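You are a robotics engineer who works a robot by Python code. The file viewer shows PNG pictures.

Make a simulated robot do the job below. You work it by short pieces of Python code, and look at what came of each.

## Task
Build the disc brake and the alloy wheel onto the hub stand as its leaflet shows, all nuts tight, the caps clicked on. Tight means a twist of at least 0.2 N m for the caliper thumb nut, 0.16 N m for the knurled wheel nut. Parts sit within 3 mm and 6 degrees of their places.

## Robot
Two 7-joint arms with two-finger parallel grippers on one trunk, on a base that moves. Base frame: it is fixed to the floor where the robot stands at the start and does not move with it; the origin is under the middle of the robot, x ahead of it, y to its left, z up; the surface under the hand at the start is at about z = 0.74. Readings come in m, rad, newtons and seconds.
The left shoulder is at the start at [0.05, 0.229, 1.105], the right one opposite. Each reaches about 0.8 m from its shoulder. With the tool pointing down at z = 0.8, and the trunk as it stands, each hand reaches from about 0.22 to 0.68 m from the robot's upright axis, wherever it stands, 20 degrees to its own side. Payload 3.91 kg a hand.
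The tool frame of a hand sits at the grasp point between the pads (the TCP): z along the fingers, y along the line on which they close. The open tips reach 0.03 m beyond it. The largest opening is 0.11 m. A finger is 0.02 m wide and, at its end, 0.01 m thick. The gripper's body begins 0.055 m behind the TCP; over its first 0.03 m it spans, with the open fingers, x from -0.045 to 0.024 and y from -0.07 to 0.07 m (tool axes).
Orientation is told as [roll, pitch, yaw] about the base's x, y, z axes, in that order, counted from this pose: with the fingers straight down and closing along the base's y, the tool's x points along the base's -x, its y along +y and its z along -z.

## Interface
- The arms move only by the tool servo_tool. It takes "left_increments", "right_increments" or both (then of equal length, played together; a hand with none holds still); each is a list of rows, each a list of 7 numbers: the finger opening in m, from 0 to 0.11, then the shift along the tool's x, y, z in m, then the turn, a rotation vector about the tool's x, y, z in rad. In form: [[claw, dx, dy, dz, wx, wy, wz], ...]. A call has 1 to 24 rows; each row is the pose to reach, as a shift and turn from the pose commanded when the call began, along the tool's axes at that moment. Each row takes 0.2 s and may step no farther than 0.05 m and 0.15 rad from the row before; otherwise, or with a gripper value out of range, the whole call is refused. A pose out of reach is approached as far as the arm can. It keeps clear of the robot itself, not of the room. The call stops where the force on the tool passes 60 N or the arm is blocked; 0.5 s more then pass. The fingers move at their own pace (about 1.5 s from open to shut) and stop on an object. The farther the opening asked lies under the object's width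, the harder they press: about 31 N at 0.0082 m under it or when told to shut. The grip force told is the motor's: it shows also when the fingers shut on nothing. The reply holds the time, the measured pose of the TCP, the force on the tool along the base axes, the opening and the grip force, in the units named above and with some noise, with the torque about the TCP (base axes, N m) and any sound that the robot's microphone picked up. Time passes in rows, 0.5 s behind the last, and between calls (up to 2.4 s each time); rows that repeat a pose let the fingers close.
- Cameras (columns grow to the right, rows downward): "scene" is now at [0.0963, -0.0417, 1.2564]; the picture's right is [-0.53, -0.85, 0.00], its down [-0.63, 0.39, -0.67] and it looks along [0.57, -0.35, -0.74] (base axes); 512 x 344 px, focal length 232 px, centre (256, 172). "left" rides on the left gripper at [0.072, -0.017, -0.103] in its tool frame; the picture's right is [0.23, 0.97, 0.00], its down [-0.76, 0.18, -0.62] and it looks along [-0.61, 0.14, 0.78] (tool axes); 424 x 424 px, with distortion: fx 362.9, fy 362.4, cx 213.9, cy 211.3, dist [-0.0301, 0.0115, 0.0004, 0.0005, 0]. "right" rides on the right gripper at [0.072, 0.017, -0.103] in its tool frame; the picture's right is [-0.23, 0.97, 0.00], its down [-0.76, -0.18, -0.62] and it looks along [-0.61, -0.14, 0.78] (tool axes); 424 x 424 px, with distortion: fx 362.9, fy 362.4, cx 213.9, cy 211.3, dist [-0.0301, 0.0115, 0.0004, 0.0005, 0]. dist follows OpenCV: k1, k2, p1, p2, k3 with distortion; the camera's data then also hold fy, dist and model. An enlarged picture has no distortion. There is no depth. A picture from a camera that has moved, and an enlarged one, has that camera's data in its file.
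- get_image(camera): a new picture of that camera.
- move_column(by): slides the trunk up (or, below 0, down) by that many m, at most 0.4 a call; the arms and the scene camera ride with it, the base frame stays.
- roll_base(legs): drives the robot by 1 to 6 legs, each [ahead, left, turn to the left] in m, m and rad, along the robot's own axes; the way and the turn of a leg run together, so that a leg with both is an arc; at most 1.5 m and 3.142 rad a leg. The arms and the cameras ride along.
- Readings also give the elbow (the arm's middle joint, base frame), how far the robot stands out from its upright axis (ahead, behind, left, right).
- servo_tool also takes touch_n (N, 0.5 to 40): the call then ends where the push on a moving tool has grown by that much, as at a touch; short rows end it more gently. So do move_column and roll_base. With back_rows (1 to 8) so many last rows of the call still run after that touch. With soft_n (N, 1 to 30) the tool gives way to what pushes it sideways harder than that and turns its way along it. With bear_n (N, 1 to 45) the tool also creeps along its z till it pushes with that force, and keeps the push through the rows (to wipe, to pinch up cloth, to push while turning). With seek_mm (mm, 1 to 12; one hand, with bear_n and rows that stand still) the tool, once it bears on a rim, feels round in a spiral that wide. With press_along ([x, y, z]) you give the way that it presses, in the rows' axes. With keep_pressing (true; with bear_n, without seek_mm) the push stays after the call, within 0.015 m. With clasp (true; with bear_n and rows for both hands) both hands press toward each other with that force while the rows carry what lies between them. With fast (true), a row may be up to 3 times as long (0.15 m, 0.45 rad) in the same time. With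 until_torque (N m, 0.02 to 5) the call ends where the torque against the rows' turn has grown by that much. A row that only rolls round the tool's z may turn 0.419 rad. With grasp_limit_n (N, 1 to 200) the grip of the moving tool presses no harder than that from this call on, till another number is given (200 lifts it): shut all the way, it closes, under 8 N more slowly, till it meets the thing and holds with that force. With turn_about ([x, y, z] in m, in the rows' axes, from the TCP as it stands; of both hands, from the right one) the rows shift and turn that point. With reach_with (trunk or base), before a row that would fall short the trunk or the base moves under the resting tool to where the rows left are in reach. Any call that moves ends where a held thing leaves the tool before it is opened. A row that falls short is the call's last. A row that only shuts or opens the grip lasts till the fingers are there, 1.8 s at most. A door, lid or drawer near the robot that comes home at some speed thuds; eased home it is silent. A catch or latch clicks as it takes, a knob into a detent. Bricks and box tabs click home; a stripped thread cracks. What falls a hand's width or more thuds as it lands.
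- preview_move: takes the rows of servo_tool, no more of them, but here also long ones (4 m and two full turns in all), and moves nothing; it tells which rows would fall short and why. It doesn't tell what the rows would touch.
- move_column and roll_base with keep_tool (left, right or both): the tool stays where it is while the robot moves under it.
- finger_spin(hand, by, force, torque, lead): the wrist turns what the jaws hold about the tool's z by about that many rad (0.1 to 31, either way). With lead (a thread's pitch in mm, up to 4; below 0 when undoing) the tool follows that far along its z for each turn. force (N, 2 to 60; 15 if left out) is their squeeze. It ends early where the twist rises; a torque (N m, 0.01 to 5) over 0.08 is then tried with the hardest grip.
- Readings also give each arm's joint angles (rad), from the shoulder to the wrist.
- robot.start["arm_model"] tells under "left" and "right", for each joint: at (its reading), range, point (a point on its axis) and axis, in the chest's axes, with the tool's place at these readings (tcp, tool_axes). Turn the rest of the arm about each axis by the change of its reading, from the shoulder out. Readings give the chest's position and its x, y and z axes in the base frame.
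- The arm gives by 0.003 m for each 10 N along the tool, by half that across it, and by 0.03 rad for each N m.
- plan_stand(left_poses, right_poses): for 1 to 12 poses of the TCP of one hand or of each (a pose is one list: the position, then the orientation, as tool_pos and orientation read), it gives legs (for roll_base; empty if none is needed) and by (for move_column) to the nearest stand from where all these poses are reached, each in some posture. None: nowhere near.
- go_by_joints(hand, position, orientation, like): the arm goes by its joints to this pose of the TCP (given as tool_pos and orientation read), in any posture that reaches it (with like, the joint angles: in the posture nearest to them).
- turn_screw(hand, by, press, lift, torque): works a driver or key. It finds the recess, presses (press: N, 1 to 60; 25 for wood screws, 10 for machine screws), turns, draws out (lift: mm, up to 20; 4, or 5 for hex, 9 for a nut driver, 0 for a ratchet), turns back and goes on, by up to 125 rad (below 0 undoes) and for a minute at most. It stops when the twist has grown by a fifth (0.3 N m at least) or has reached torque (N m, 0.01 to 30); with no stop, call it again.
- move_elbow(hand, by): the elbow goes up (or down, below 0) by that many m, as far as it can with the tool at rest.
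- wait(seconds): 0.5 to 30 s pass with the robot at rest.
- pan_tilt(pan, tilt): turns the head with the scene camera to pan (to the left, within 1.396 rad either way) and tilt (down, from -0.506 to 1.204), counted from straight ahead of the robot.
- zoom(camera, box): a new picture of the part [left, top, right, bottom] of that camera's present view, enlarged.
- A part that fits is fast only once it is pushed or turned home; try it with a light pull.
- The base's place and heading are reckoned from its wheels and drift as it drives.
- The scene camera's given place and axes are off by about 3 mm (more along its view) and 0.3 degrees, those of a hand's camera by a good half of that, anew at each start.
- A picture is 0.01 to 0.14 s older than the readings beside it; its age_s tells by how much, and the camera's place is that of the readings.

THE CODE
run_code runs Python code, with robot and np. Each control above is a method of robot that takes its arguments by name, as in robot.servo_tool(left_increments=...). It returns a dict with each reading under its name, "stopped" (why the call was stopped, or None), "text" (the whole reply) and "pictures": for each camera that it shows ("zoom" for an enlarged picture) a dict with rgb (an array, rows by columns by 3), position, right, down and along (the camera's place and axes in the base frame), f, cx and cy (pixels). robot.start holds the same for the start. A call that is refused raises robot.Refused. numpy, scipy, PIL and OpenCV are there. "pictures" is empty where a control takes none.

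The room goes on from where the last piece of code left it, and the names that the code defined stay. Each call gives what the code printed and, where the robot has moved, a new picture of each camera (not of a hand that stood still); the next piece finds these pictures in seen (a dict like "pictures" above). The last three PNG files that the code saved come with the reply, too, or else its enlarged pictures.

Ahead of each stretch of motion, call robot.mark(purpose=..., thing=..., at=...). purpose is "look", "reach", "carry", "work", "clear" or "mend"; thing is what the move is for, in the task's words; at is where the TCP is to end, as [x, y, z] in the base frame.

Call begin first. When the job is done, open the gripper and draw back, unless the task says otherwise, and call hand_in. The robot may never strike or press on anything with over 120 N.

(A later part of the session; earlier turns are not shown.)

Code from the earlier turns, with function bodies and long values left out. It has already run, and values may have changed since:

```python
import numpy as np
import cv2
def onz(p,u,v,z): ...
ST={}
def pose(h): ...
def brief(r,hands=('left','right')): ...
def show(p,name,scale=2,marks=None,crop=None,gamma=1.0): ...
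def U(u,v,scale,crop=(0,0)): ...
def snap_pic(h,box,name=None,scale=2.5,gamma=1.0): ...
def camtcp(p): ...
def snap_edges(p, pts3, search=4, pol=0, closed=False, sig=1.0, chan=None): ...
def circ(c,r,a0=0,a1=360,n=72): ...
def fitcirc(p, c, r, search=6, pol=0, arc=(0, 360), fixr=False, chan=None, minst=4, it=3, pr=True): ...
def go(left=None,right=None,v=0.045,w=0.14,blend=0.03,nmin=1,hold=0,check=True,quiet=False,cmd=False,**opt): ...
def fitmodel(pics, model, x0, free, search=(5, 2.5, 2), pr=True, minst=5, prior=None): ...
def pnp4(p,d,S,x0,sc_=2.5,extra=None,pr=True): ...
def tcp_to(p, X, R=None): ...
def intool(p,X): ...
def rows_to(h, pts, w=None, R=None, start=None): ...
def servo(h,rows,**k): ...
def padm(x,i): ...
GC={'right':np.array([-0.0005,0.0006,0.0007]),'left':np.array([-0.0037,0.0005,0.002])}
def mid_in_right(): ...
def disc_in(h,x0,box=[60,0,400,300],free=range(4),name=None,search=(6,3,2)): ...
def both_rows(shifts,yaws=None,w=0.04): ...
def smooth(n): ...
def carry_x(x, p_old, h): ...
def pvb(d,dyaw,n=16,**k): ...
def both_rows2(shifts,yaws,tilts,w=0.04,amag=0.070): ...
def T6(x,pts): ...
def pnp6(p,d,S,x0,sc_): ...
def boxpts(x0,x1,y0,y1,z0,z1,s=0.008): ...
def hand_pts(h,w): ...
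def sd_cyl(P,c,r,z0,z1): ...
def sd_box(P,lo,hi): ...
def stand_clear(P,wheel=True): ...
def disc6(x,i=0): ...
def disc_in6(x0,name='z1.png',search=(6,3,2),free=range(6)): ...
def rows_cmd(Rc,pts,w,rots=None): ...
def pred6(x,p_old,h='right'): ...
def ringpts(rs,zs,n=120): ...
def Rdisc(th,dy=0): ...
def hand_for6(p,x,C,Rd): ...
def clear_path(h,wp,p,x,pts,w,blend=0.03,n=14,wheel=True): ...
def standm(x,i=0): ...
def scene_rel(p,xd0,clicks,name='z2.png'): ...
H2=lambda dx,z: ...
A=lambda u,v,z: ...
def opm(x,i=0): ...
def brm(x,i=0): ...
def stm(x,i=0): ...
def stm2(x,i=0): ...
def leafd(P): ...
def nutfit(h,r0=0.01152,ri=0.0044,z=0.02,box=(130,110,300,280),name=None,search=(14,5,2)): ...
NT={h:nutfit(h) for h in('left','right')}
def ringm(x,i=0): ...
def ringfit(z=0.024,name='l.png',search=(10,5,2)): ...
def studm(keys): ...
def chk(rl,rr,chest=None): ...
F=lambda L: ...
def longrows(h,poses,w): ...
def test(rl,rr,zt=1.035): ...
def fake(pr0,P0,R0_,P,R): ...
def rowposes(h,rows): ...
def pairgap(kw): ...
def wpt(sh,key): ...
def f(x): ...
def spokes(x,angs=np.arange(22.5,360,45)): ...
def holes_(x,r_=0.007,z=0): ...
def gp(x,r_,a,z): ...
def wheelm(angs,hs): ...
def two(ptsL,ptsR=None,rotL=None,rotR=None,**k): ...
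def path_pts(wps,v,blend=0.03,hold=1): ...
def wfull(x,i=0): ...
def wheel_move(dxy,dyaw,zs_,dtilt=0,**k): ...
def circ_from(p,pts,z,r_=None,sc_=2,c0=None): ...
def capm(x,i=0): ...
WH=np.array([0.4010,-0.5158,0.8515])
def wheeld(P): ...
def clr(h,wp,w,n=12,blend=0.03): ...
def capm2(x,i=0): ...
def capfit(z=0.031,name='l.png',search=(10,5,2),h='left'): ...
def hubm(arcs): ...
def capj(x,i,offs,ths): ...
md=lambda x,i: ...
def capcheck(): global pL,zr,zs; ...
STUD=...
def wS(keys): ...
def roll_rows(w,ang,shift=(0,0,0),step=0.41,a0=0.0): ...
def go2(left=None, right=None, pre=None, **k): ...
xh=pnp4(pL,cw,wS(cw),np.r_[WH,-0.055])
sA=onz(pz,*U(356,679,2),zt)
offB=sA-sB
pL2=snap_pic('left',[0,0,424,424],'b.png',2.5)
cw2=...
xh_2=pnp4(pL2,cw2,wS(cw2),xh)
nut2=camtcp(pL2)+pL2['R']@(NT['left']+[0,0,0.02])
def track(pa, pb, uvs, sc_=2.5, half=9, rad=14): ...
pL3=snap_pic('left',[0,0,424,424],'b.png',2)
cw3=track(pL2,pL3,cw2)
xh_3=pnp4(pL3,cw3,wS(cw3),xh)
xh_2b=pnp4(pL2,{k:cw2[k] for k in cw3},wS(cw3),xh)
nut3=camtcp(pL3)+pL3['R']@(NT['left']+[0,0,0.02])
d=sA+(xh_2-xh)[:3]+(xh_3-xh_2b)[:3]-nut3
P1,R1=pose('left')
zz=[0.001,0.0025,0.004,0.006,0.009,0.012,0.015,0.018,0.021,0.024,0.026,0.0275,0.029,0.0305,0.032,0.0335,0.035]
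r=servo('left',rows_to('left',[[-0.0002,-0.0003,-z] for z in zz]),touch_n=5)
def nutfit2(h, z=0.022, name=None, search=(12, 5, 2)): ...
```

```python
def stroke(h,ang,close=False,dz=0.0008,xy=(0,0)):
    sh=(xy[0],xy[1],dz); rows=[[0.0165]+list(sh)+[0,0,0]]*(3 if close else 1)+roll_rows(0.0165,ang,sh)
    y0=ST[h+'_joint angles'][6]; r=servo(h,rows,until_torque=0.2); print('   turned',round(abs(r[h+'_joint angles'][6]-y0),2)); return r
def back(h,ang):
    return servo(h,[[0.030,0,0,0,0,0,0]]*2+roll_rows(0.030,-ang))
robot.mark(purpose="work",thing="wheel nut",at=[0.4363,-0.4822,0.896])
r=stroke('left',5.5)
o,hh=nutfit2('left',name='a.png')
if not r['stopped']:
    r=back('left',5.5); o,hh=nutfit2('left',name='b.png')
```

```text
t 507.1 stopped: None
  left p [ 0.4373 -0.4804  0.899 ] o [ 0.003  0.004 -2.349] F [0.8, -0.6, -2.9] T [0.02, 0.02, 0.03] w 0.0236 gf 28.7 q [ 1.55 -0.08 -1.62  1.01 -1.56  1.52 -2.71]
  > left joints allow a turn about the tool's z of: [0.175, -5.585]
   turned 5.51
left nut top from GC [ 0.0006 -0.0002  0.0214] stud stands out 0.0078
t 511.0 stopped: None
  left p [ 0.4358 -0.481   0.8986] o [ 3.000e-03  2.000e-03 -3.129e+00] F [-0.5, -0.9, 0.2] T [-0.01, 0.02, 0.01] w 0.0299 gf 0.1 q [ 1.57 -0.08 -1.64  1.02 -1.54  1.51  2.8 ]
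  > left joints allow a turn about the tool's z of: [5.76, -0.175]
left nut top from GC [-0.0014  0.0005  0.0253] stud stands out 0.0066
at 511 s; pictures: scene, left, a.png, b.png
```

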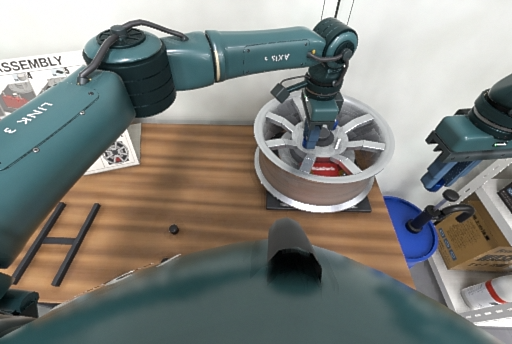

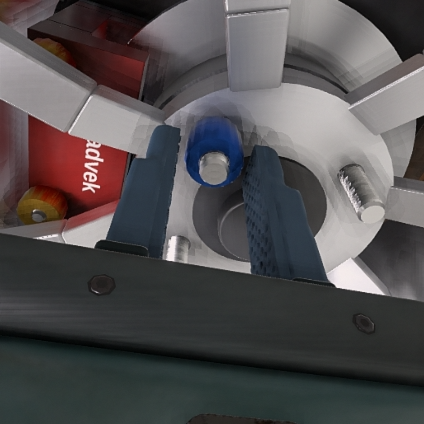

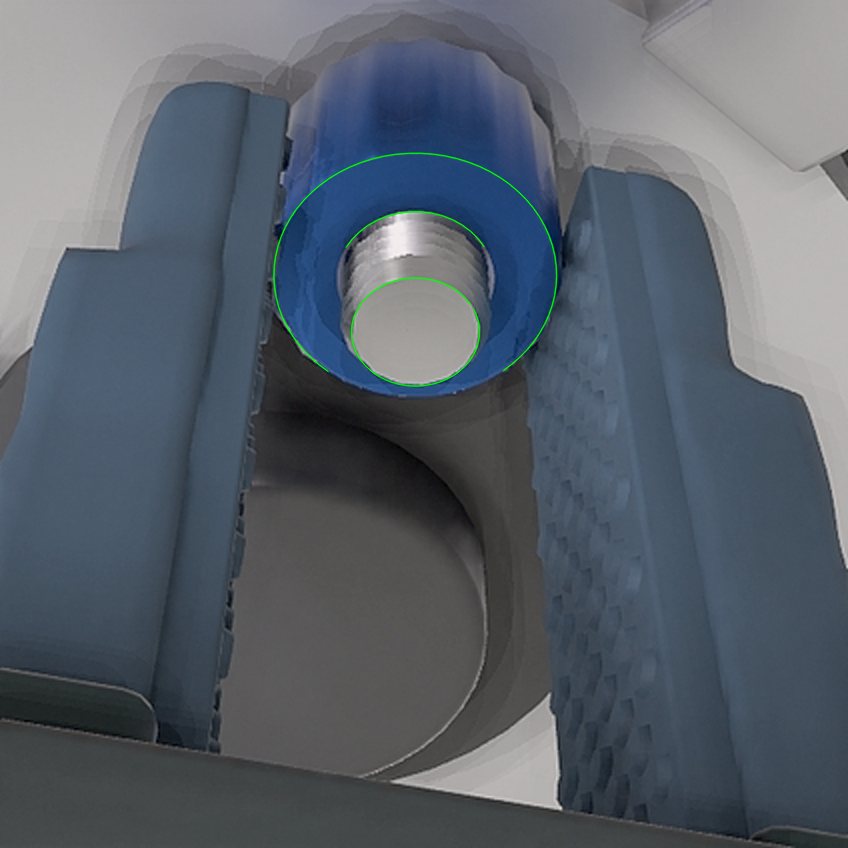

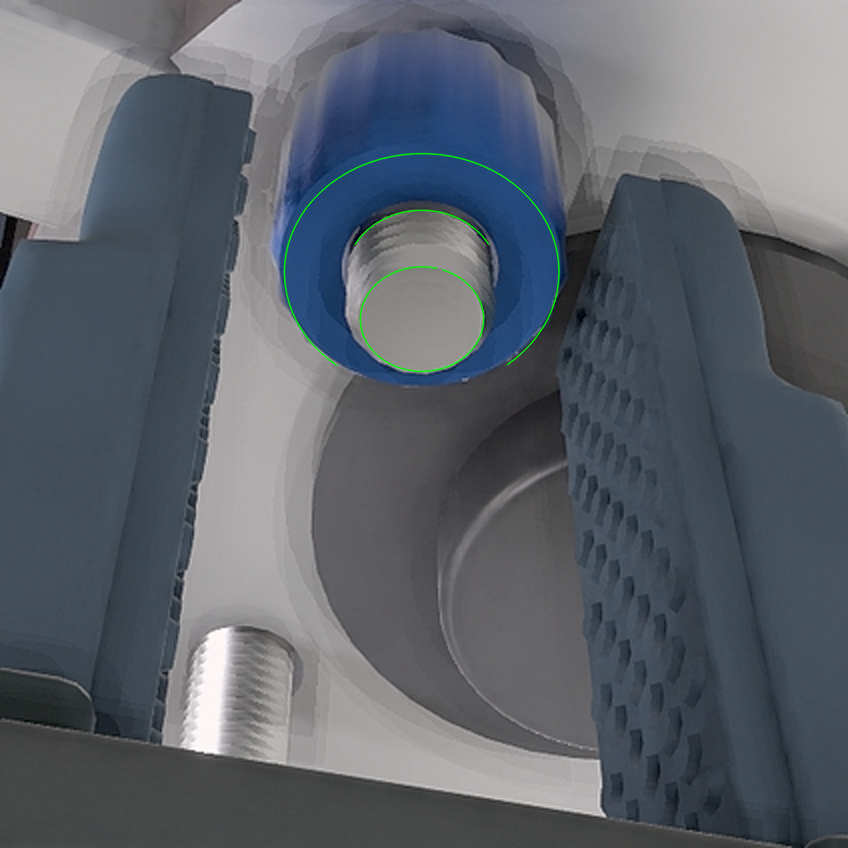

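```python
for i in range(2):
    r=stroke('left',5.5,close=True,dz=0.0014)
    o,hh=nutfit2('left',name='a.png')
    if r['stopped']: break
    r=back('left',5.5 if i==0 else 4.0)
o,hh=nutfit2('left',name='b.png',z=0.023,search=(8,4,2))
```

```text
t 515.0 stopped: None
  left p [ 0.4377 -0.483   0.8974] o [ 6.000e-03 -1.000e-03 -2.347e+00] F [-0.6, -2.5, -0.6] T [-0.01, 0.0, 0.02] w 0.0235 gf 27.3 q [ 1.55 -0.08 -1.62  1.02 -1.57  1.52 -2.7 ]
  > left joints allow a turn about the tool's z of: [0.175, -5.585]
   turned 5.5
left nut top from GC [ 0.0009 -0.0003  0.022 ] stud stands out 0.0092
t 518.9 stopped: None
  left p [ 0.4376 -0.4804  0.897 ] o [ 2.000e-03 -1.000e-03 -3.128e+00] F [0.0, 0.4, -0.6] T [0.01, 0.04, 0.01] w 0.0297 gf 0.1 q [ 1.56 -0.07 -1.64  1.03 -1.54  1.5   2.8 ]
  > left joints allow a turn about the tool's z of: [5.76, -0.175]
t 523.1 stopped: None
  left p [ 0.438  -0.4819  0.8967] o [ 2.000e-03  3.000e-03 -2.353e+00] F [2.9, 0.4, 2.1] T [0.02, -0.02, 0.03] w 0.0236 gf 30.7 q [ 1.55 -0.08 -1.63  1.02 -1.56  1.52 -2.71]
  > left joints allow a turn about the tool's z of: [0.175, -5.585]
   turned 5.52
left nut top from GC [ 0.0003 -0.0007  0.0213] stud stands out 0.0100
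t 526.9 stopped: None
  left p [ 0.4375 -0.4814  0.8971] o [0.004 0.    1.654] F [0.6, 0.8, -0.5] T [0.01, 0.03, 0.01] w 0.0298 gf 0.0 q [ 1.56 -0.07 -1.64  1.03 -1.54  1.5   1.3 ]
  > left joints allow a turn about the tool's z of: [4.189, -1.571]
left nut top from GC [-0.0002 -0.0014  0.0224] stud stands out 0.0104
at 527 s; pictures: scene, left, a.png, b.png
```

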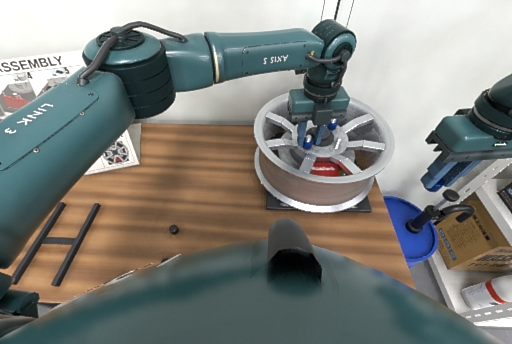

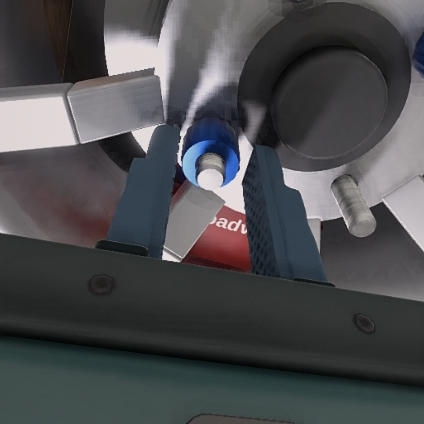

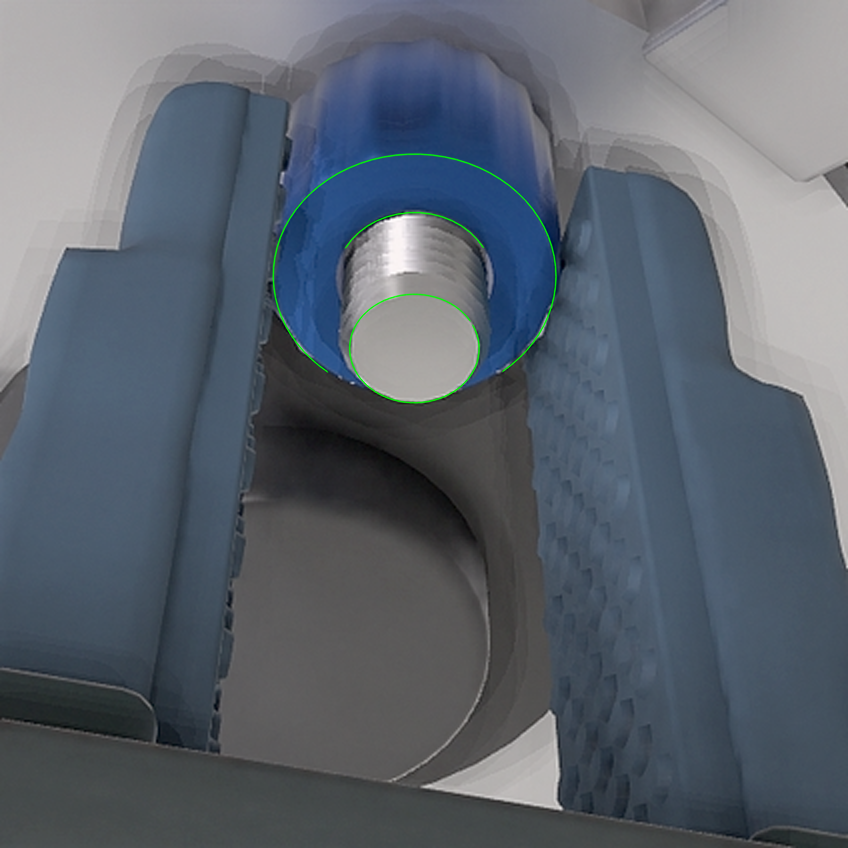

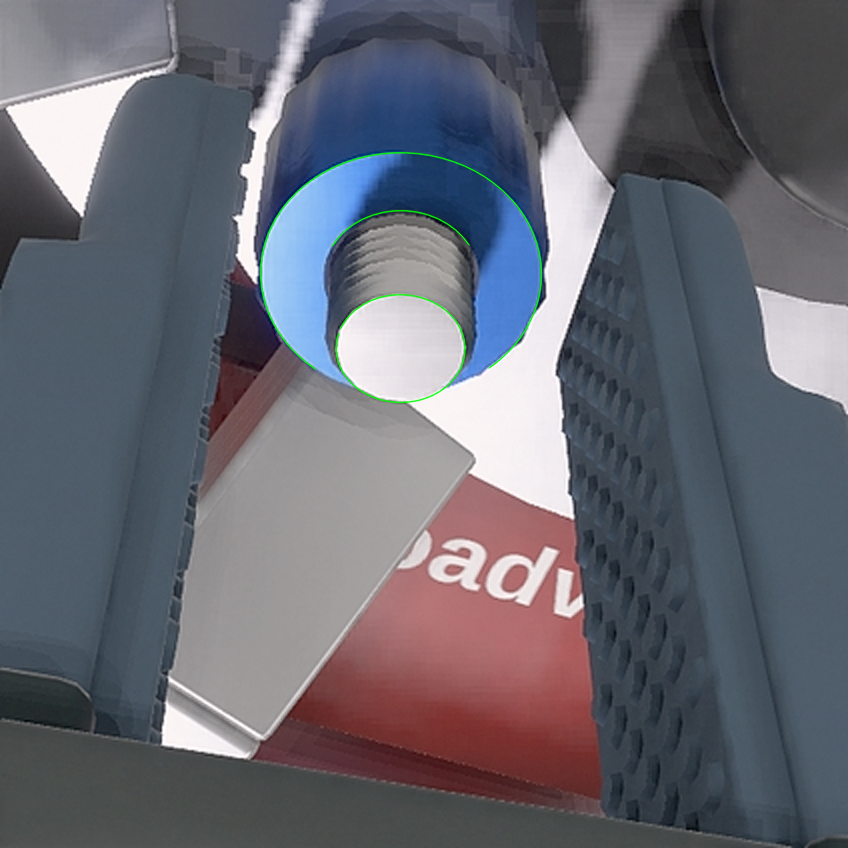

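```python
def tighten(h,xy=(0,0),dz=0.0005,fast=1.6):
    sh=[xy[0],xy[1],dz]; angs=list(np.linspace(0,fast,6)[1:])+list(fast+0.14*np.arange(1,17))
    y0=ST[h+'_joint angles'][6]
    r=servo(h,[[0.0165]+sh+[0,0,0]]*3+[[0.0165]+sh+[0,0,float(a)] for a in angs],until_torque=0.12)
    print('   turned',round(abs(r[h+'_joint angles'][6]-y0),2)); return r
def snug(h,ang,n=6):
    y0=ST[h+'_joint angles'][6]
    r=servo(h,[[0.0165,0,0,0,0,0,float(ang*i/n)] for i in range(1,n+1)],until_torque=0.36)
    print('   turned',round(abs(r[h+'_joint angles'][6]-y0),2),'torque',r[h+'_torque'][2]); return r
r=tighten('left',xy=(-0.0003,-0.001))
if r['stopped']: r=snug('left',0.25)
o,hh=nutfit2('left',name='b.png',z=0.022,search=(8,4,2))
```

```text
t 529.8 stopped: stopped in row 13 (left hand): the torque grew by the amount asked; the commanded pose is now the measured one
  left p [ 0.4384 -0.4816  0.8965] o [ 0.001  0.    -0.409] F [-0.2, -0.4, 0.6] T [-0.03, 0.01, -0.2] w 0.0234 gf 23.9 q [ 1.55 -0.07 -1.63  1.02 -1.55  1.51 -0.77]
  > left joints allow a turn about the tool's z of: [2.094, -3.665]
  > stopped in row 13 (left hand): the torque grew by the amount asked; the commanded pose is now the measured one
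   turned 2.07
t 532.7 stopped: None
  left p [ 0.4374 -0.4806  0.8968] o [ 0.003 -0.002 -0.643] F [0.8, 0.5, 2.8] T [-0.03, 0.02, 0.24] w 0.0234 gf 24.8 q [ 1.55 -0.08 -1.63  1.02 -1.56  1.52 -1.  ]
  > left joints allow a turn about the tool's z of: [1.92, -4.014]
   turned 0.23 torque 0.24
left nut top from GC [-0.0009 -0.0002  0.0229] stud stands out 0.0110
at 533 s; pictures: scene, left, b.png
```

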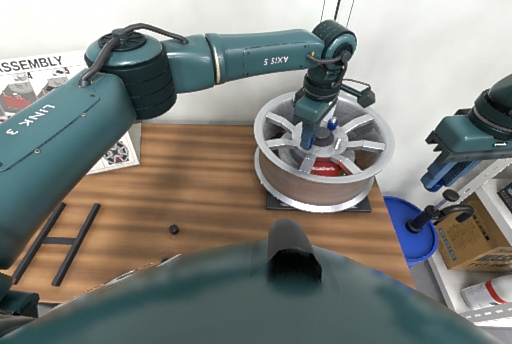

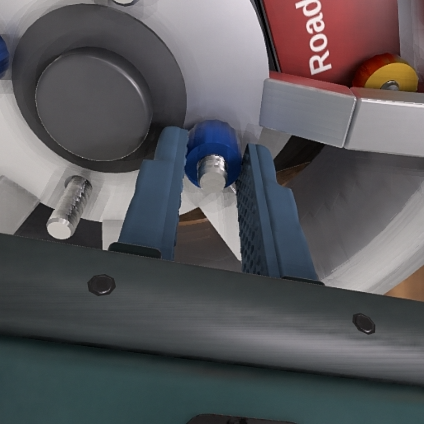

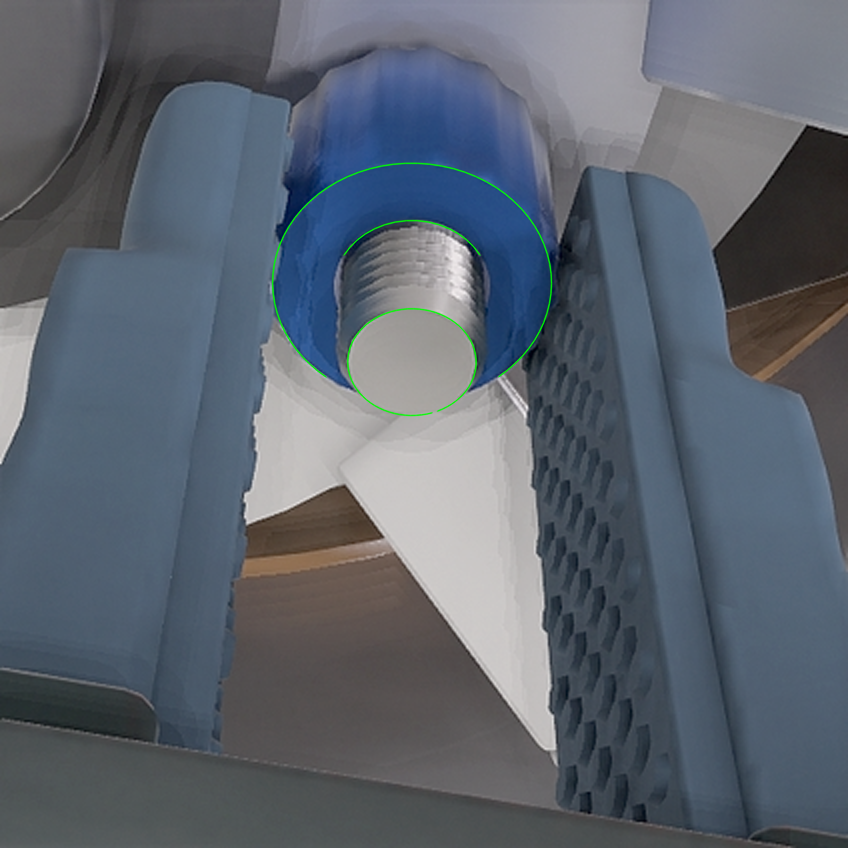

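```python
def release_up(h,w=0.030,thing="wheel nut",top=0.046):
    P,_=pose(h); robot.mark(purpose="clear",thing=thing,at=[float(P[0]),float(P[1]),float(P[2]+top)])
    return servo(h,rows_to(h,[[0,0,0]]*2+[[0,0,0.006],[0,0,0.022],[0,0.001,top-0.007],[0,0.002,top]],w=w))
r=release_up('left')
wl=[([0.80,-0.35,0.96],0.6,0.036),([1.22,-0.25,0.91],1.75,0.036),([1.27,-0.241,0.84],1.9,0.036)]
wr=[([0.31,-0.42,0.97],-1.45,None),(STUD['+-']+[0,0,0.078],-1.35,None)]
robot.mark(purpose="carry",thing="wheel nut",at=[float(STUD['+-'][0]),float(STUD['+-'][1]),0.9])
r=go2(left=wl,right=wr,hold=1,v=0.047)
NT['right']=nutfit('right',r0=0.01147,ri=0.0063,z=0.022,name='r0.png')
pR=snap_pic('right',[0,0,424,424],'b.png',2.5); pz=snap_pic('right',[185,60,245,120],'a.png',2); pL=snap_pic('left',[0,0,424,424],'c.png',2)
```

```text
t 534.5 stopped: None
  left p [ 0.4395 -0.4791  0.9429] o [ 0.003 -0.003 -0.65 ] F [0.5, 0.1, -1.0] T [0.0, 0.01, 0.05] w 0.0295 gf 0.2 q [ 1.63 -0.07 -1.59  1.03 -1.51  1.59 -1.  ]
  > left joints allow a turn about the tool's z of: [1.92, -4.014]
hands gap 0.094 leaflet 0.167
t 539.4 stopped: None
  left p [ 1.2715 -0.2451  0.8359] o [ 0.003 -0.006  1.896] F [0.5, 1.0, 0.6] T [0.0, 0.02, -0.05] w 0.0355 gf 0.1 q [ 1.66  1.91 -1.89  1.22 -1.52  1.34 -0.24]
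  right p [ 0.4353 -0.5535  0.9608] o [-2.000e-03 -1.000e-03 -1.355e+00] F [-0.2, 0.6, -0.5] T [0.01, 0.03, 0.0] w 0.0235 gf 24.5 q [ 1.58  0.17 -1.43  0.96 -1.65  1.7  -2.7 ]
  > left joints allow a turn about the tool's z of: [2.618, -3.142]
  > right joints allow a turn about the tool's z of: [5.76, -0.175]
fit n 125 mad px 0.25 [ 0.4354 -0.5519  0.9358]
right nut top from GC [-0.0005  0.0001  0.0215]
at 539 s; pictures: scene, right, left, b.png, a.png, c.png
```

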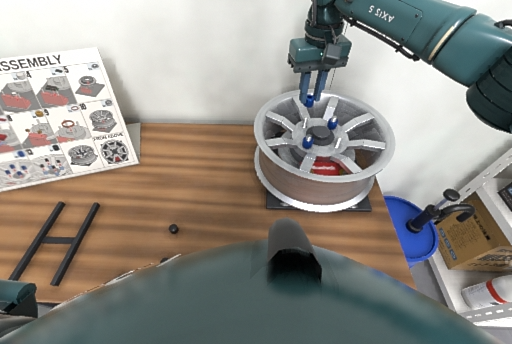

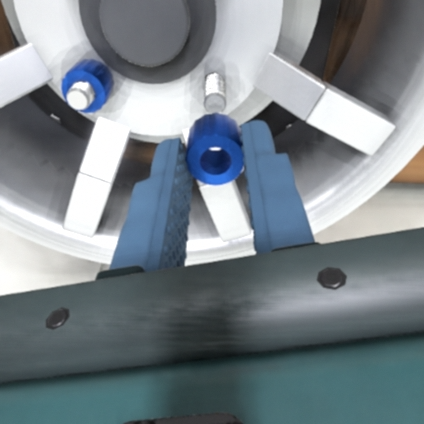

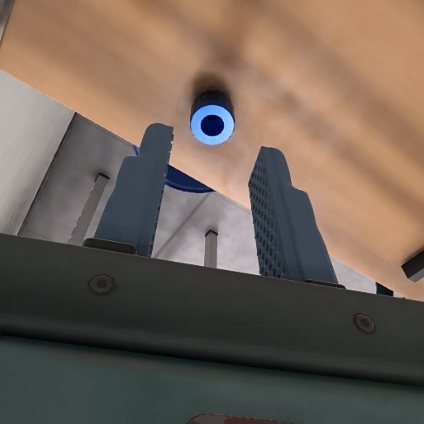

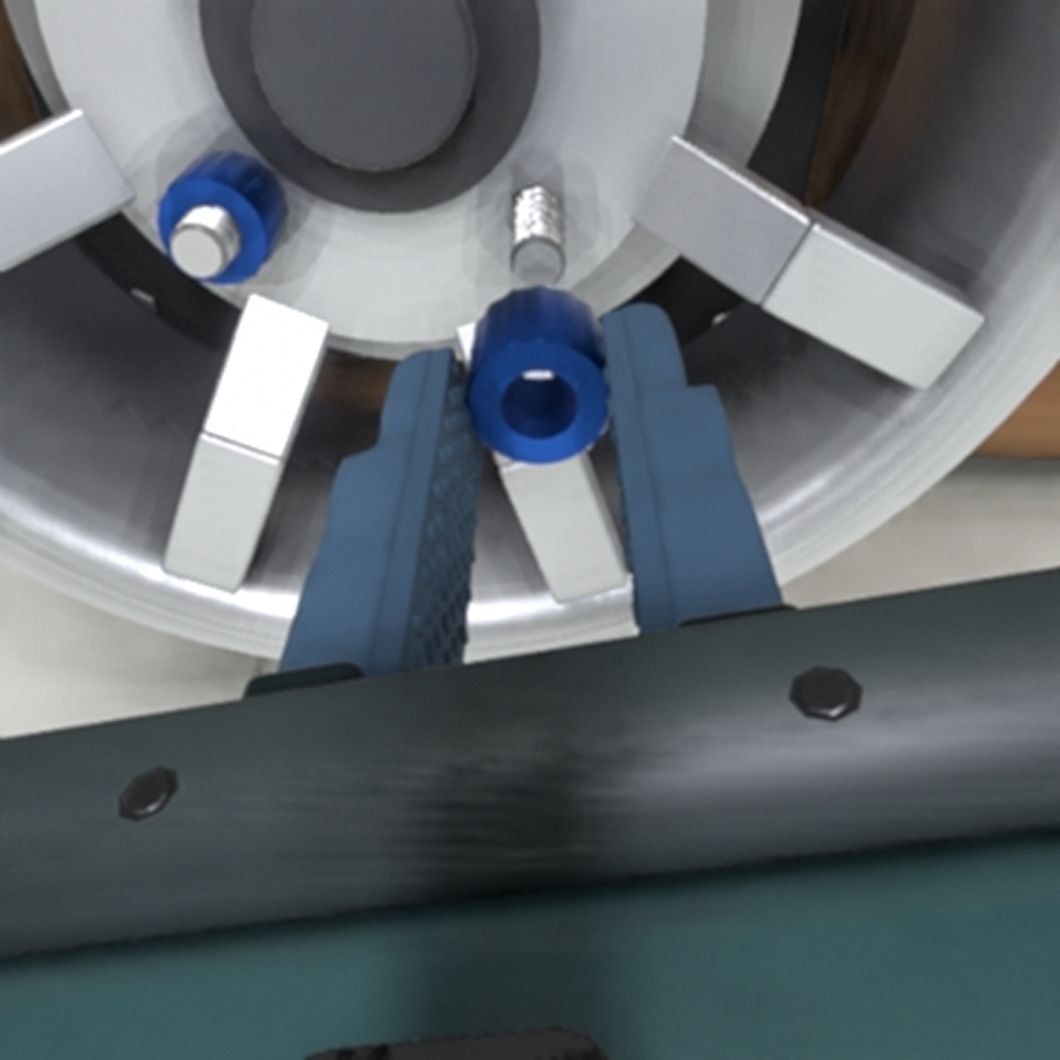

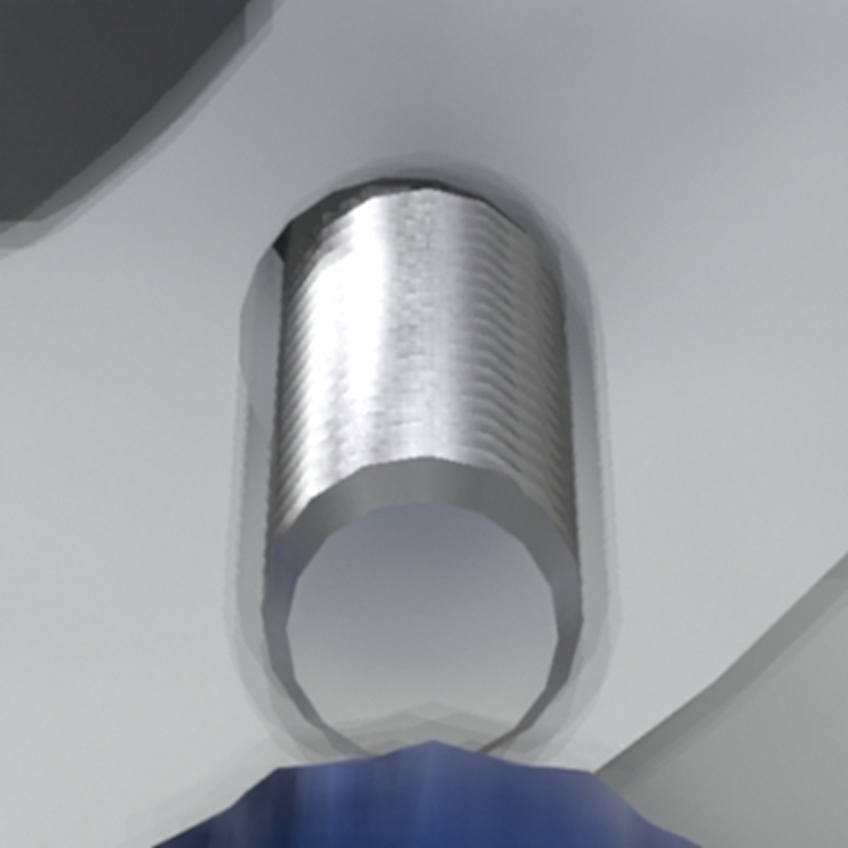

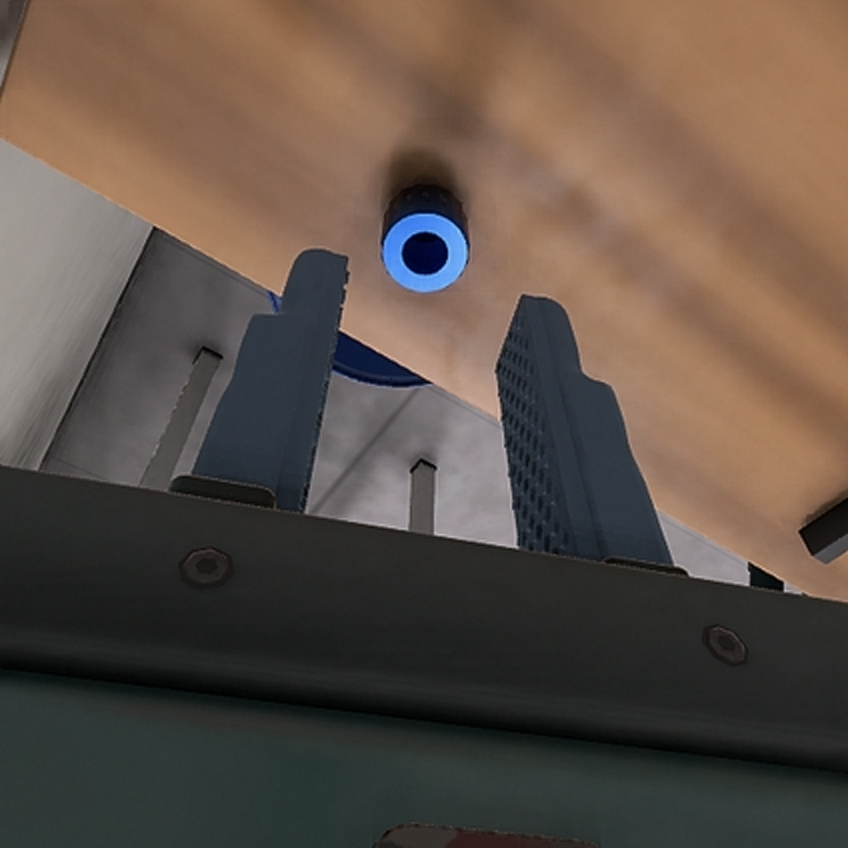

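```python
cw={('r',247.5,-1):(252,295),('r',247.5,1):(330,323),('k',247.5,-1):(201,433),('k',247.5,1):(282,459),('e',247.5,-1):(163,572),('e',247.5,1):(236,592),('r',337.5,-1):(632,219),('r',337.5,1):(674,137),('k',337.5,-1):(761,304),('k',337.5,1):(815,221),('e',337.5,-1):(926,391),('e',337.5,1):(985,319),('r',202.5,-1):(80,111),('r',202.5,1):(135,197),('e',292.5,-1):(559,603)}
xh=pnp4(pR,cw,wS(cw),np.r_[WH,-0.055]); zt=xh[2]+0.0315
sA=onz(pz,*U(422,634,2),zt); sB=onz(pR,*U(197,251,2.5),zt); offB=sA-sB
nut=camtcp(pR)+pR['R']@(NT['right']+[0,0,0.02]); d=sA-nut; print(d,np.linalg.norm(offB))
pLz=snap_pic('left',[162,72,262,172]); c=onz(pL,*U(425,253,2),0.759); cL_,rn=fitcirc(pLz,c,0.0115,search=8)
PR,_=pose('right'); TL=tcp_to(pLz,np.r_[cL_[:2],0.7815])
r=go(left=[(TL+[0,0,0.03],None,0.036),(TL,None,0.036)],right=[(PR+[d[0],d[1],-0.012],None,None),(PR+d+[0,0,0.004],None,None)],v=0.014,blend=0.01,hold=1)
o=nutfit('left',r0=0.01152,ri=0.0064,z=0.022)
pR2=snap_pic('right',[0,0,424,424],'b.png',2.5)
```

```text
[ 0.4009 -0.5142  0.8489 -0.0517] rms 0.57
[-0.00015556  0.00087198 -0.03533003] 0.07097168760229795
circle [ 1.2659 -0.2369  0.759 ] d 0.0231 n 72 mad 0.01mm
t 541.1 stopped: None
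  left p [ 1.2652 -0.2369  0.7821] o [ 0.002 -0.005  1.896] F [1.0, -0.2, 0.2] T [-0.02, 0.0, -0.02] w 0.0355 gf 0.1 q [ 1.66  1.88 -2.09  1.2  -1.43  1.16 -0.26]
  right p [ 0.4349 -0.5543  0.9293] o [-2.000e-03 -1.000e-03 -1.355e+00] F [0.4, 0.2, -0.7] T [-0.01, 0.0, 0.0] w 0.0235 gf 24.3 q [ 1.53  0.18 -1.45  0.98 -1.67  1.65 -2.69]
  > left joints allow a turn about the tool's z of: [2.618, -3.142]
  > right joints allow a turn about the tool's z of: [5.76, -0.175]
fit n 143 mad px 0.18 [ 1.2662 -0.237   0.7584]
left nut top from GC [0.0028 0.0003 0.0232]
at 541 s; pictures: scene, right, left, l.png, b.png
```

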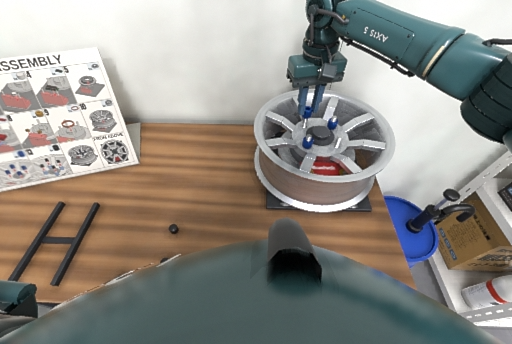

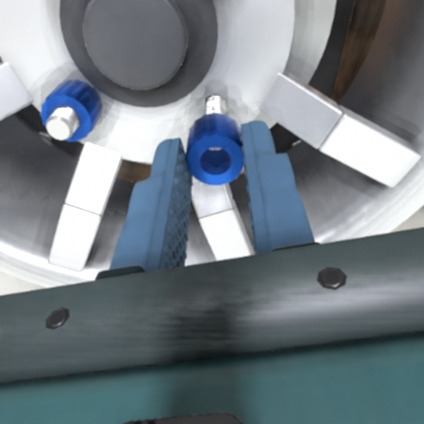

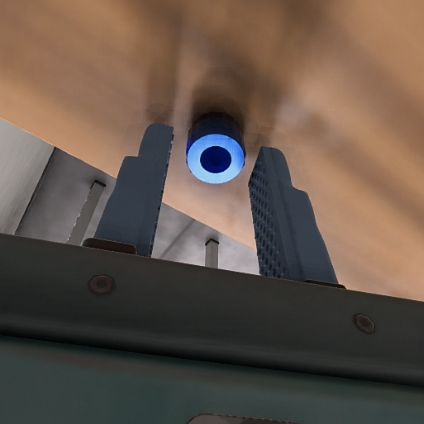

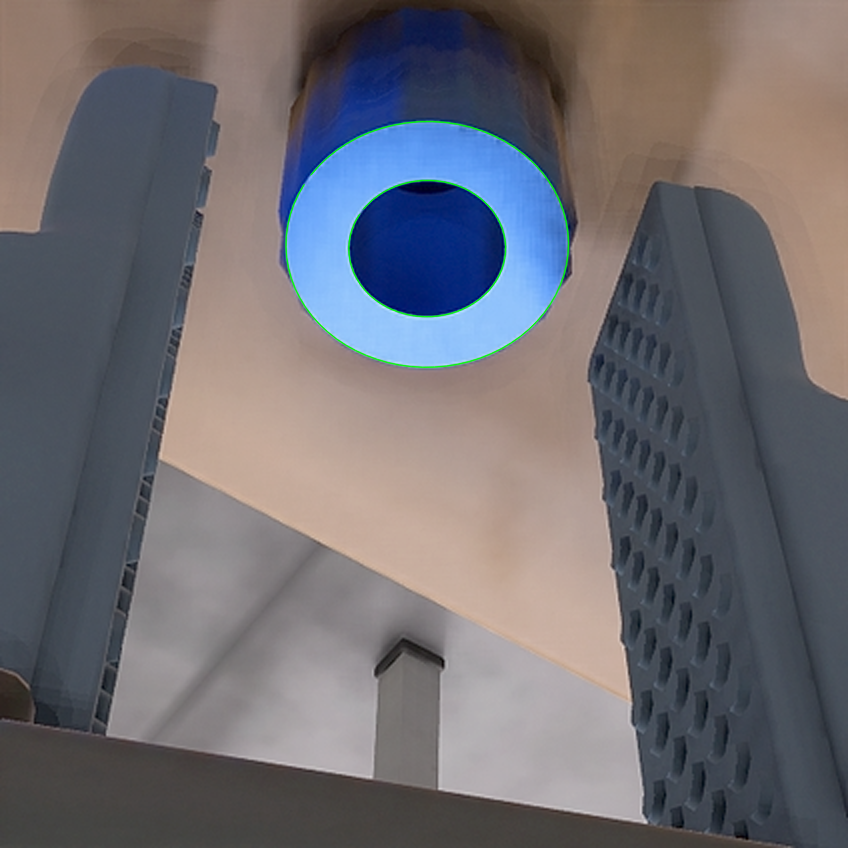

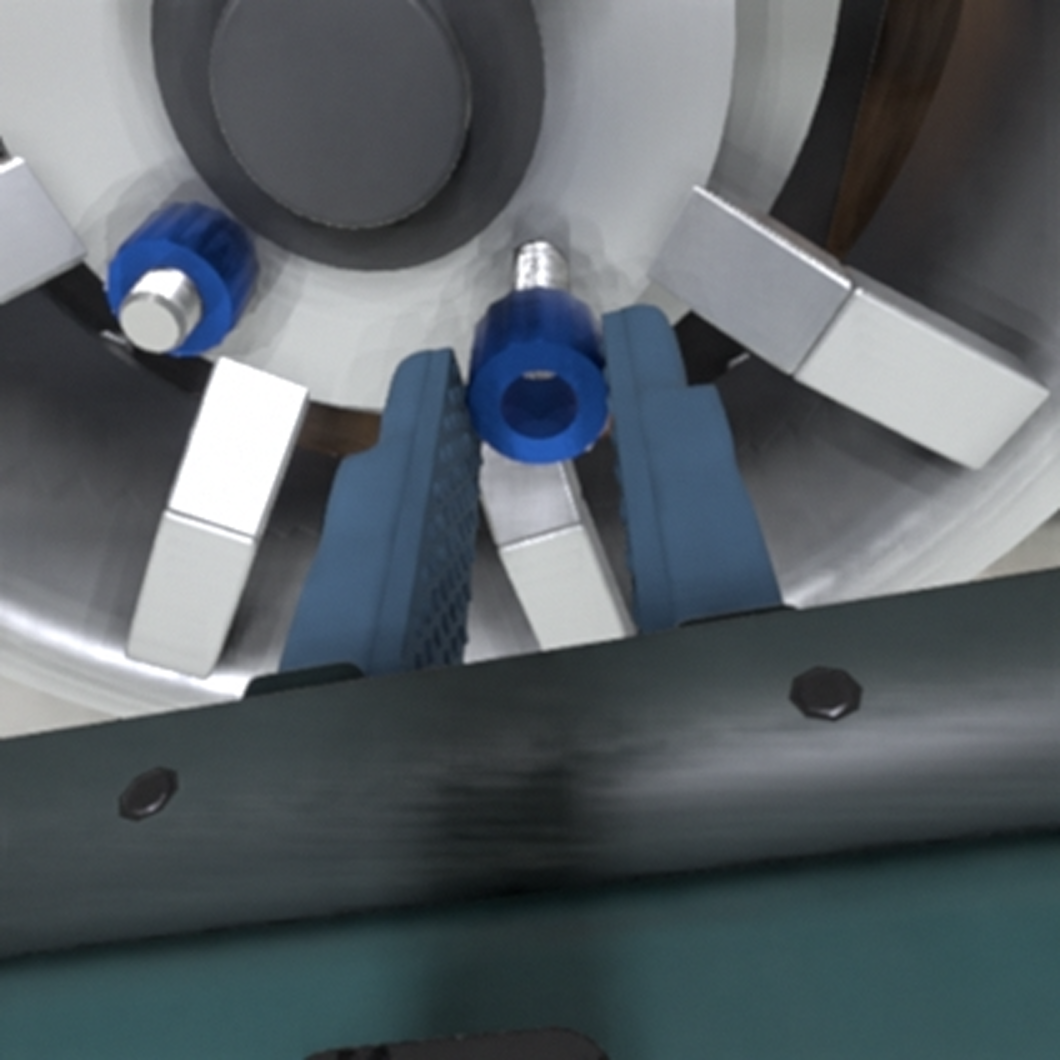

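```python
cw2={('r',247.5,-1):(220,357),('r',247.5,1):(310,389),('k',247.5,-1):(166,511),('k',247.5,1):(257,539),('e',247.5,-1):(126,657),('e',247.5,1):(208,678),('r',337.5,-1):(645,281),('r',337.5,1):(696,186),('k',337.5,-1):(795,375),('k',337.5,1):(858,284),('e',337.5,-1):(979,469),('e',337.5,1):(1049,395),('r',202.5,-1):(22,157),('r',202.5,1):(86,259)}
xh_2=pnp4(pR2,cw2,wS(cw2),xh); nut2=camtcp(pR2)+pR2['R']@(NT['right']+[0,0,0.02])
d1=sA+(xh_2-xh)[:3]-nut2; d2=onz(pR2,*U(149,322,2.5),xh_2[2]+0.0315)+offB-nut2; print(d1,d2)
robot.mark(purpose="reach",thing="wheel nut",at=[float(a) for a in pose('left')[0]])
r=servo('left',[[0.036,0.0024,0.0004,0.0012,0,0,0]]+[[0.0165,0.0024,0.0004,0.0012,0,0,0]]*4)
NT['left']=nutfit('left',r0=0.01152,ri=0.0064,z=0.022)
```

```text
[ 0.4026 -0.5156  0.8494 -0.0511] rms 0.84
[ 6.35294568e-04 -4.64146672e-05 -3.98177340e-03] [ 0.00044279  0.00027088 -0.00398177]
t 542.4 stopped: None
  left p [ 1.267  -0.2392  0.7822] o [ 0.002 -0.005  1.894] F [0.0, 0.9, 2.0] T [0.01, 0.0, 0.03] w 0.0232 gf 24.0 q [ 1.66  1.87 -2.1   1.19 -1.42  1.15 -0.26]
  > left joints allow a turn about the tool's z of: [2.618, -3.142]
fit n 141 mad px 0.23 [ 1.2665 -0.2375  0.7582]
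left nut top from GC [-0.0002 -0.0005  0.0222]
at 542 s; pictures: scene, left, l.png
```

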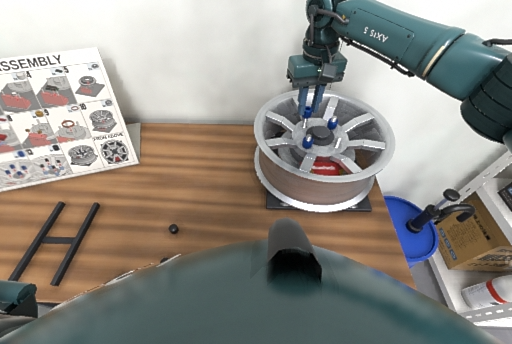

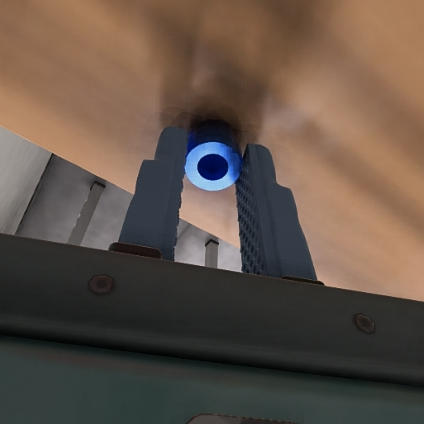

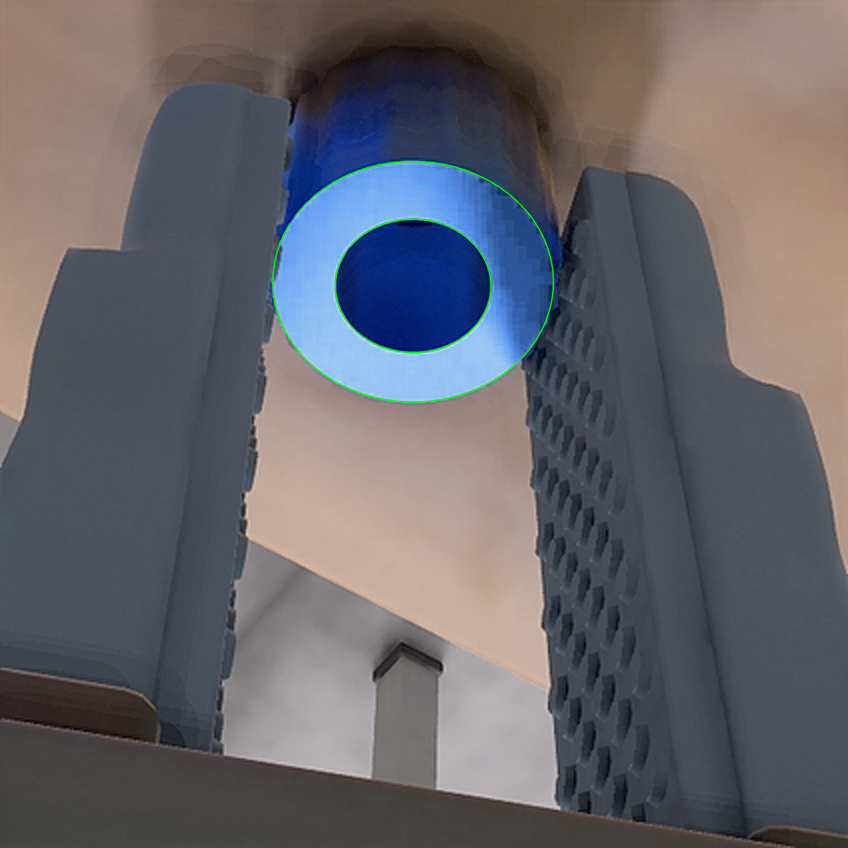

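```python
robot.mark(purpose="carry",thing="wheel nut",at=[0.435,-0.554,0.9])
P1,R1=pose('right')
zz=[0.0015,0.003,0.0045,0.006,0.008,0.011,0.014,0.017,0.020,0.023,0.026,0.028,0.0295,0.031,0.0325,0.034,0.0355,0.037]
r=servo('right',rows_to('right',[[0.0005,0.0001,-z] for z in zz]),touch_n=5)
print(np.array(r['right_tool_pos'])-P1)
o,hh=nutfit2('right')
```

```text
t 546.0 stopped: stopped in row 16 (right hand): the force on the tool changed by as much as was asked; the commanded pose now lies on the row's line, as far along as the tool got
  right p [ 0.4352 -0.5519  0.8998] o [-4.000e-03 -1.000e-03 -1.355e+00] F [-3.3, 0.5, 0.4] T [0.0, 0.02, 0.01] w 0.0235 gf 24.4 q [ 1.49  0.18 -1.47  0.98 -1.69  1.6  -2.68]
  > right joints allow a turn about the tool's z of: [5.76, -0.175]
  > stopped in row 16 (right hand): the force on the tool changed by as much as was asked; the commanded pose now lies on the row's line, as far along as the tool got
[ 0.0006  0.0024 -0.0294]
right nut top from GC [0.     0.0001 0.022 ] stud stands out 0.0064
at 546 s; pictures: scene, right, r.png
```

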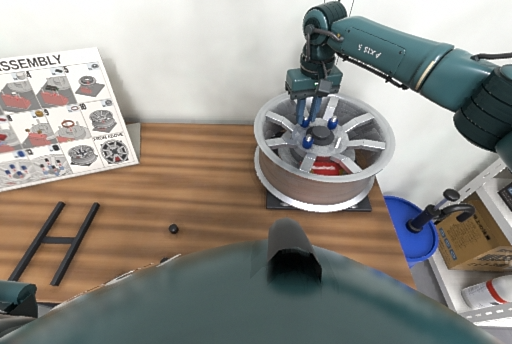

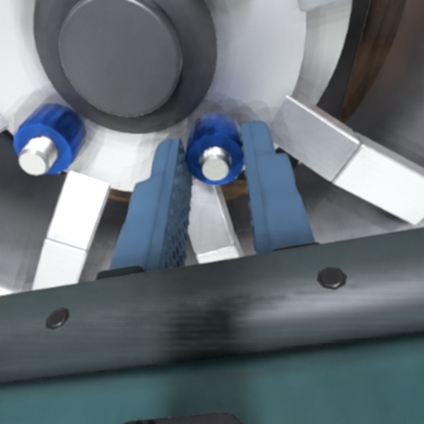

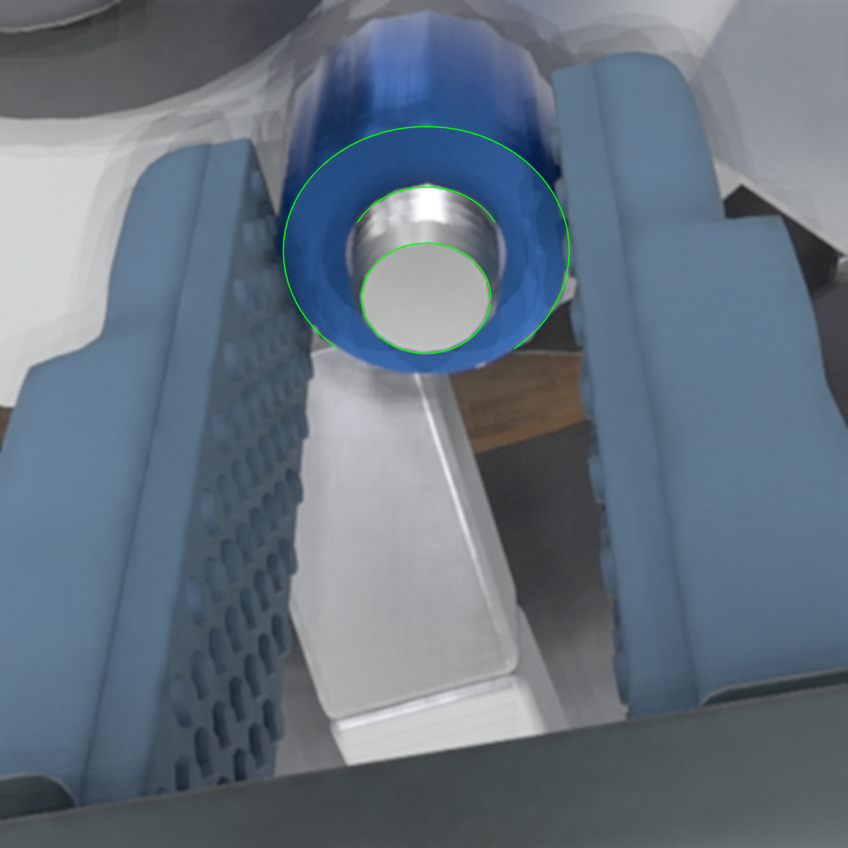

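```python
import inspect
print(brief(ST) if False else '')
print({k:ST[k] for k in ST if k not in ('pictures','text')}.keys())
```

```text

dict_keys(['stopped', 'clock', 'left_tool_pos', 'left_orientation', 'left_force', 'left_torque', 'left_grip_width', 'left_gripper_force', 'left_joint angles', 'left_elbow', 'right_tool_pos', 'right_orientation', 'right_force', 'right_torque', 'right_grip_width', 'right_gripper_force', 'right_joint angles', 'right_elbow', 'trunk travel left (down, up)', 'robot x, y, heading', 'stands out', 'chest position', 'chest axes', 'head pan, tilt', "left joints allow a turn about the tool's z of", 'cut short', "right joints allow a turn about the tool's z of", 'left_mean force', 'right_mean force', 'stopped in row 22 (right hand)', 'stopped in row 17 (right hand)', 'stopped in row 18 (left hand)', 'stopped in row 14 (left hand)', 'stopped in row 6 (left hand)', 'stopped in row 16 (right hand)', 'stopped in row 9 (right hand)', 'stopped in row 11 (right hand)', 'stopped in row 9 (left hand)', 'stopped in row 3 (right hand)', 'fingers rolled', 'strokes', 'stopped in row 11 (left hand)', 'stopped in row 13 (left hand)', 'heard', 'stopped in row 15 (right hand)', 'stopped in row 12 (right hand)', 'stopped in row 15 (left hand)'])
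at 546 s; pictures: none, as the robot has not moved
```

```python
robot.mark(purpose="work", thing="knurled wheel nut", at=[0.435,-0.552,0.897])
r=stroke('right',5.5,xy=(-0.0004,0))
print(r if not isinstance(r,dict) else '')
print(nutfit2('right'))
```

```text
t 549.6 stopped: None
  right p [ 0.4345 -0.5524  0.8988] o [ 0.005  0.002 -0.566] F [-0.6, 2.6, -2.2] T [0.04, -0.05, -0.01] w 0.0235 gf 24.4 q [ 1.39  0.16 -1.25  0.97 -1.88  1.7   2.78]
  > right joints allow a turn about the tool's z of: [0.175, -5.76]
   turned 5.46

right nut top from GC [0.0001 0.0002 0.0211] stud stands out 0.0076
(array([0.000136  , 0.00017786, 0.02112937]), np.float64(0.007600000000000002))
at 550 s; pictures: scene, right, r.png
```

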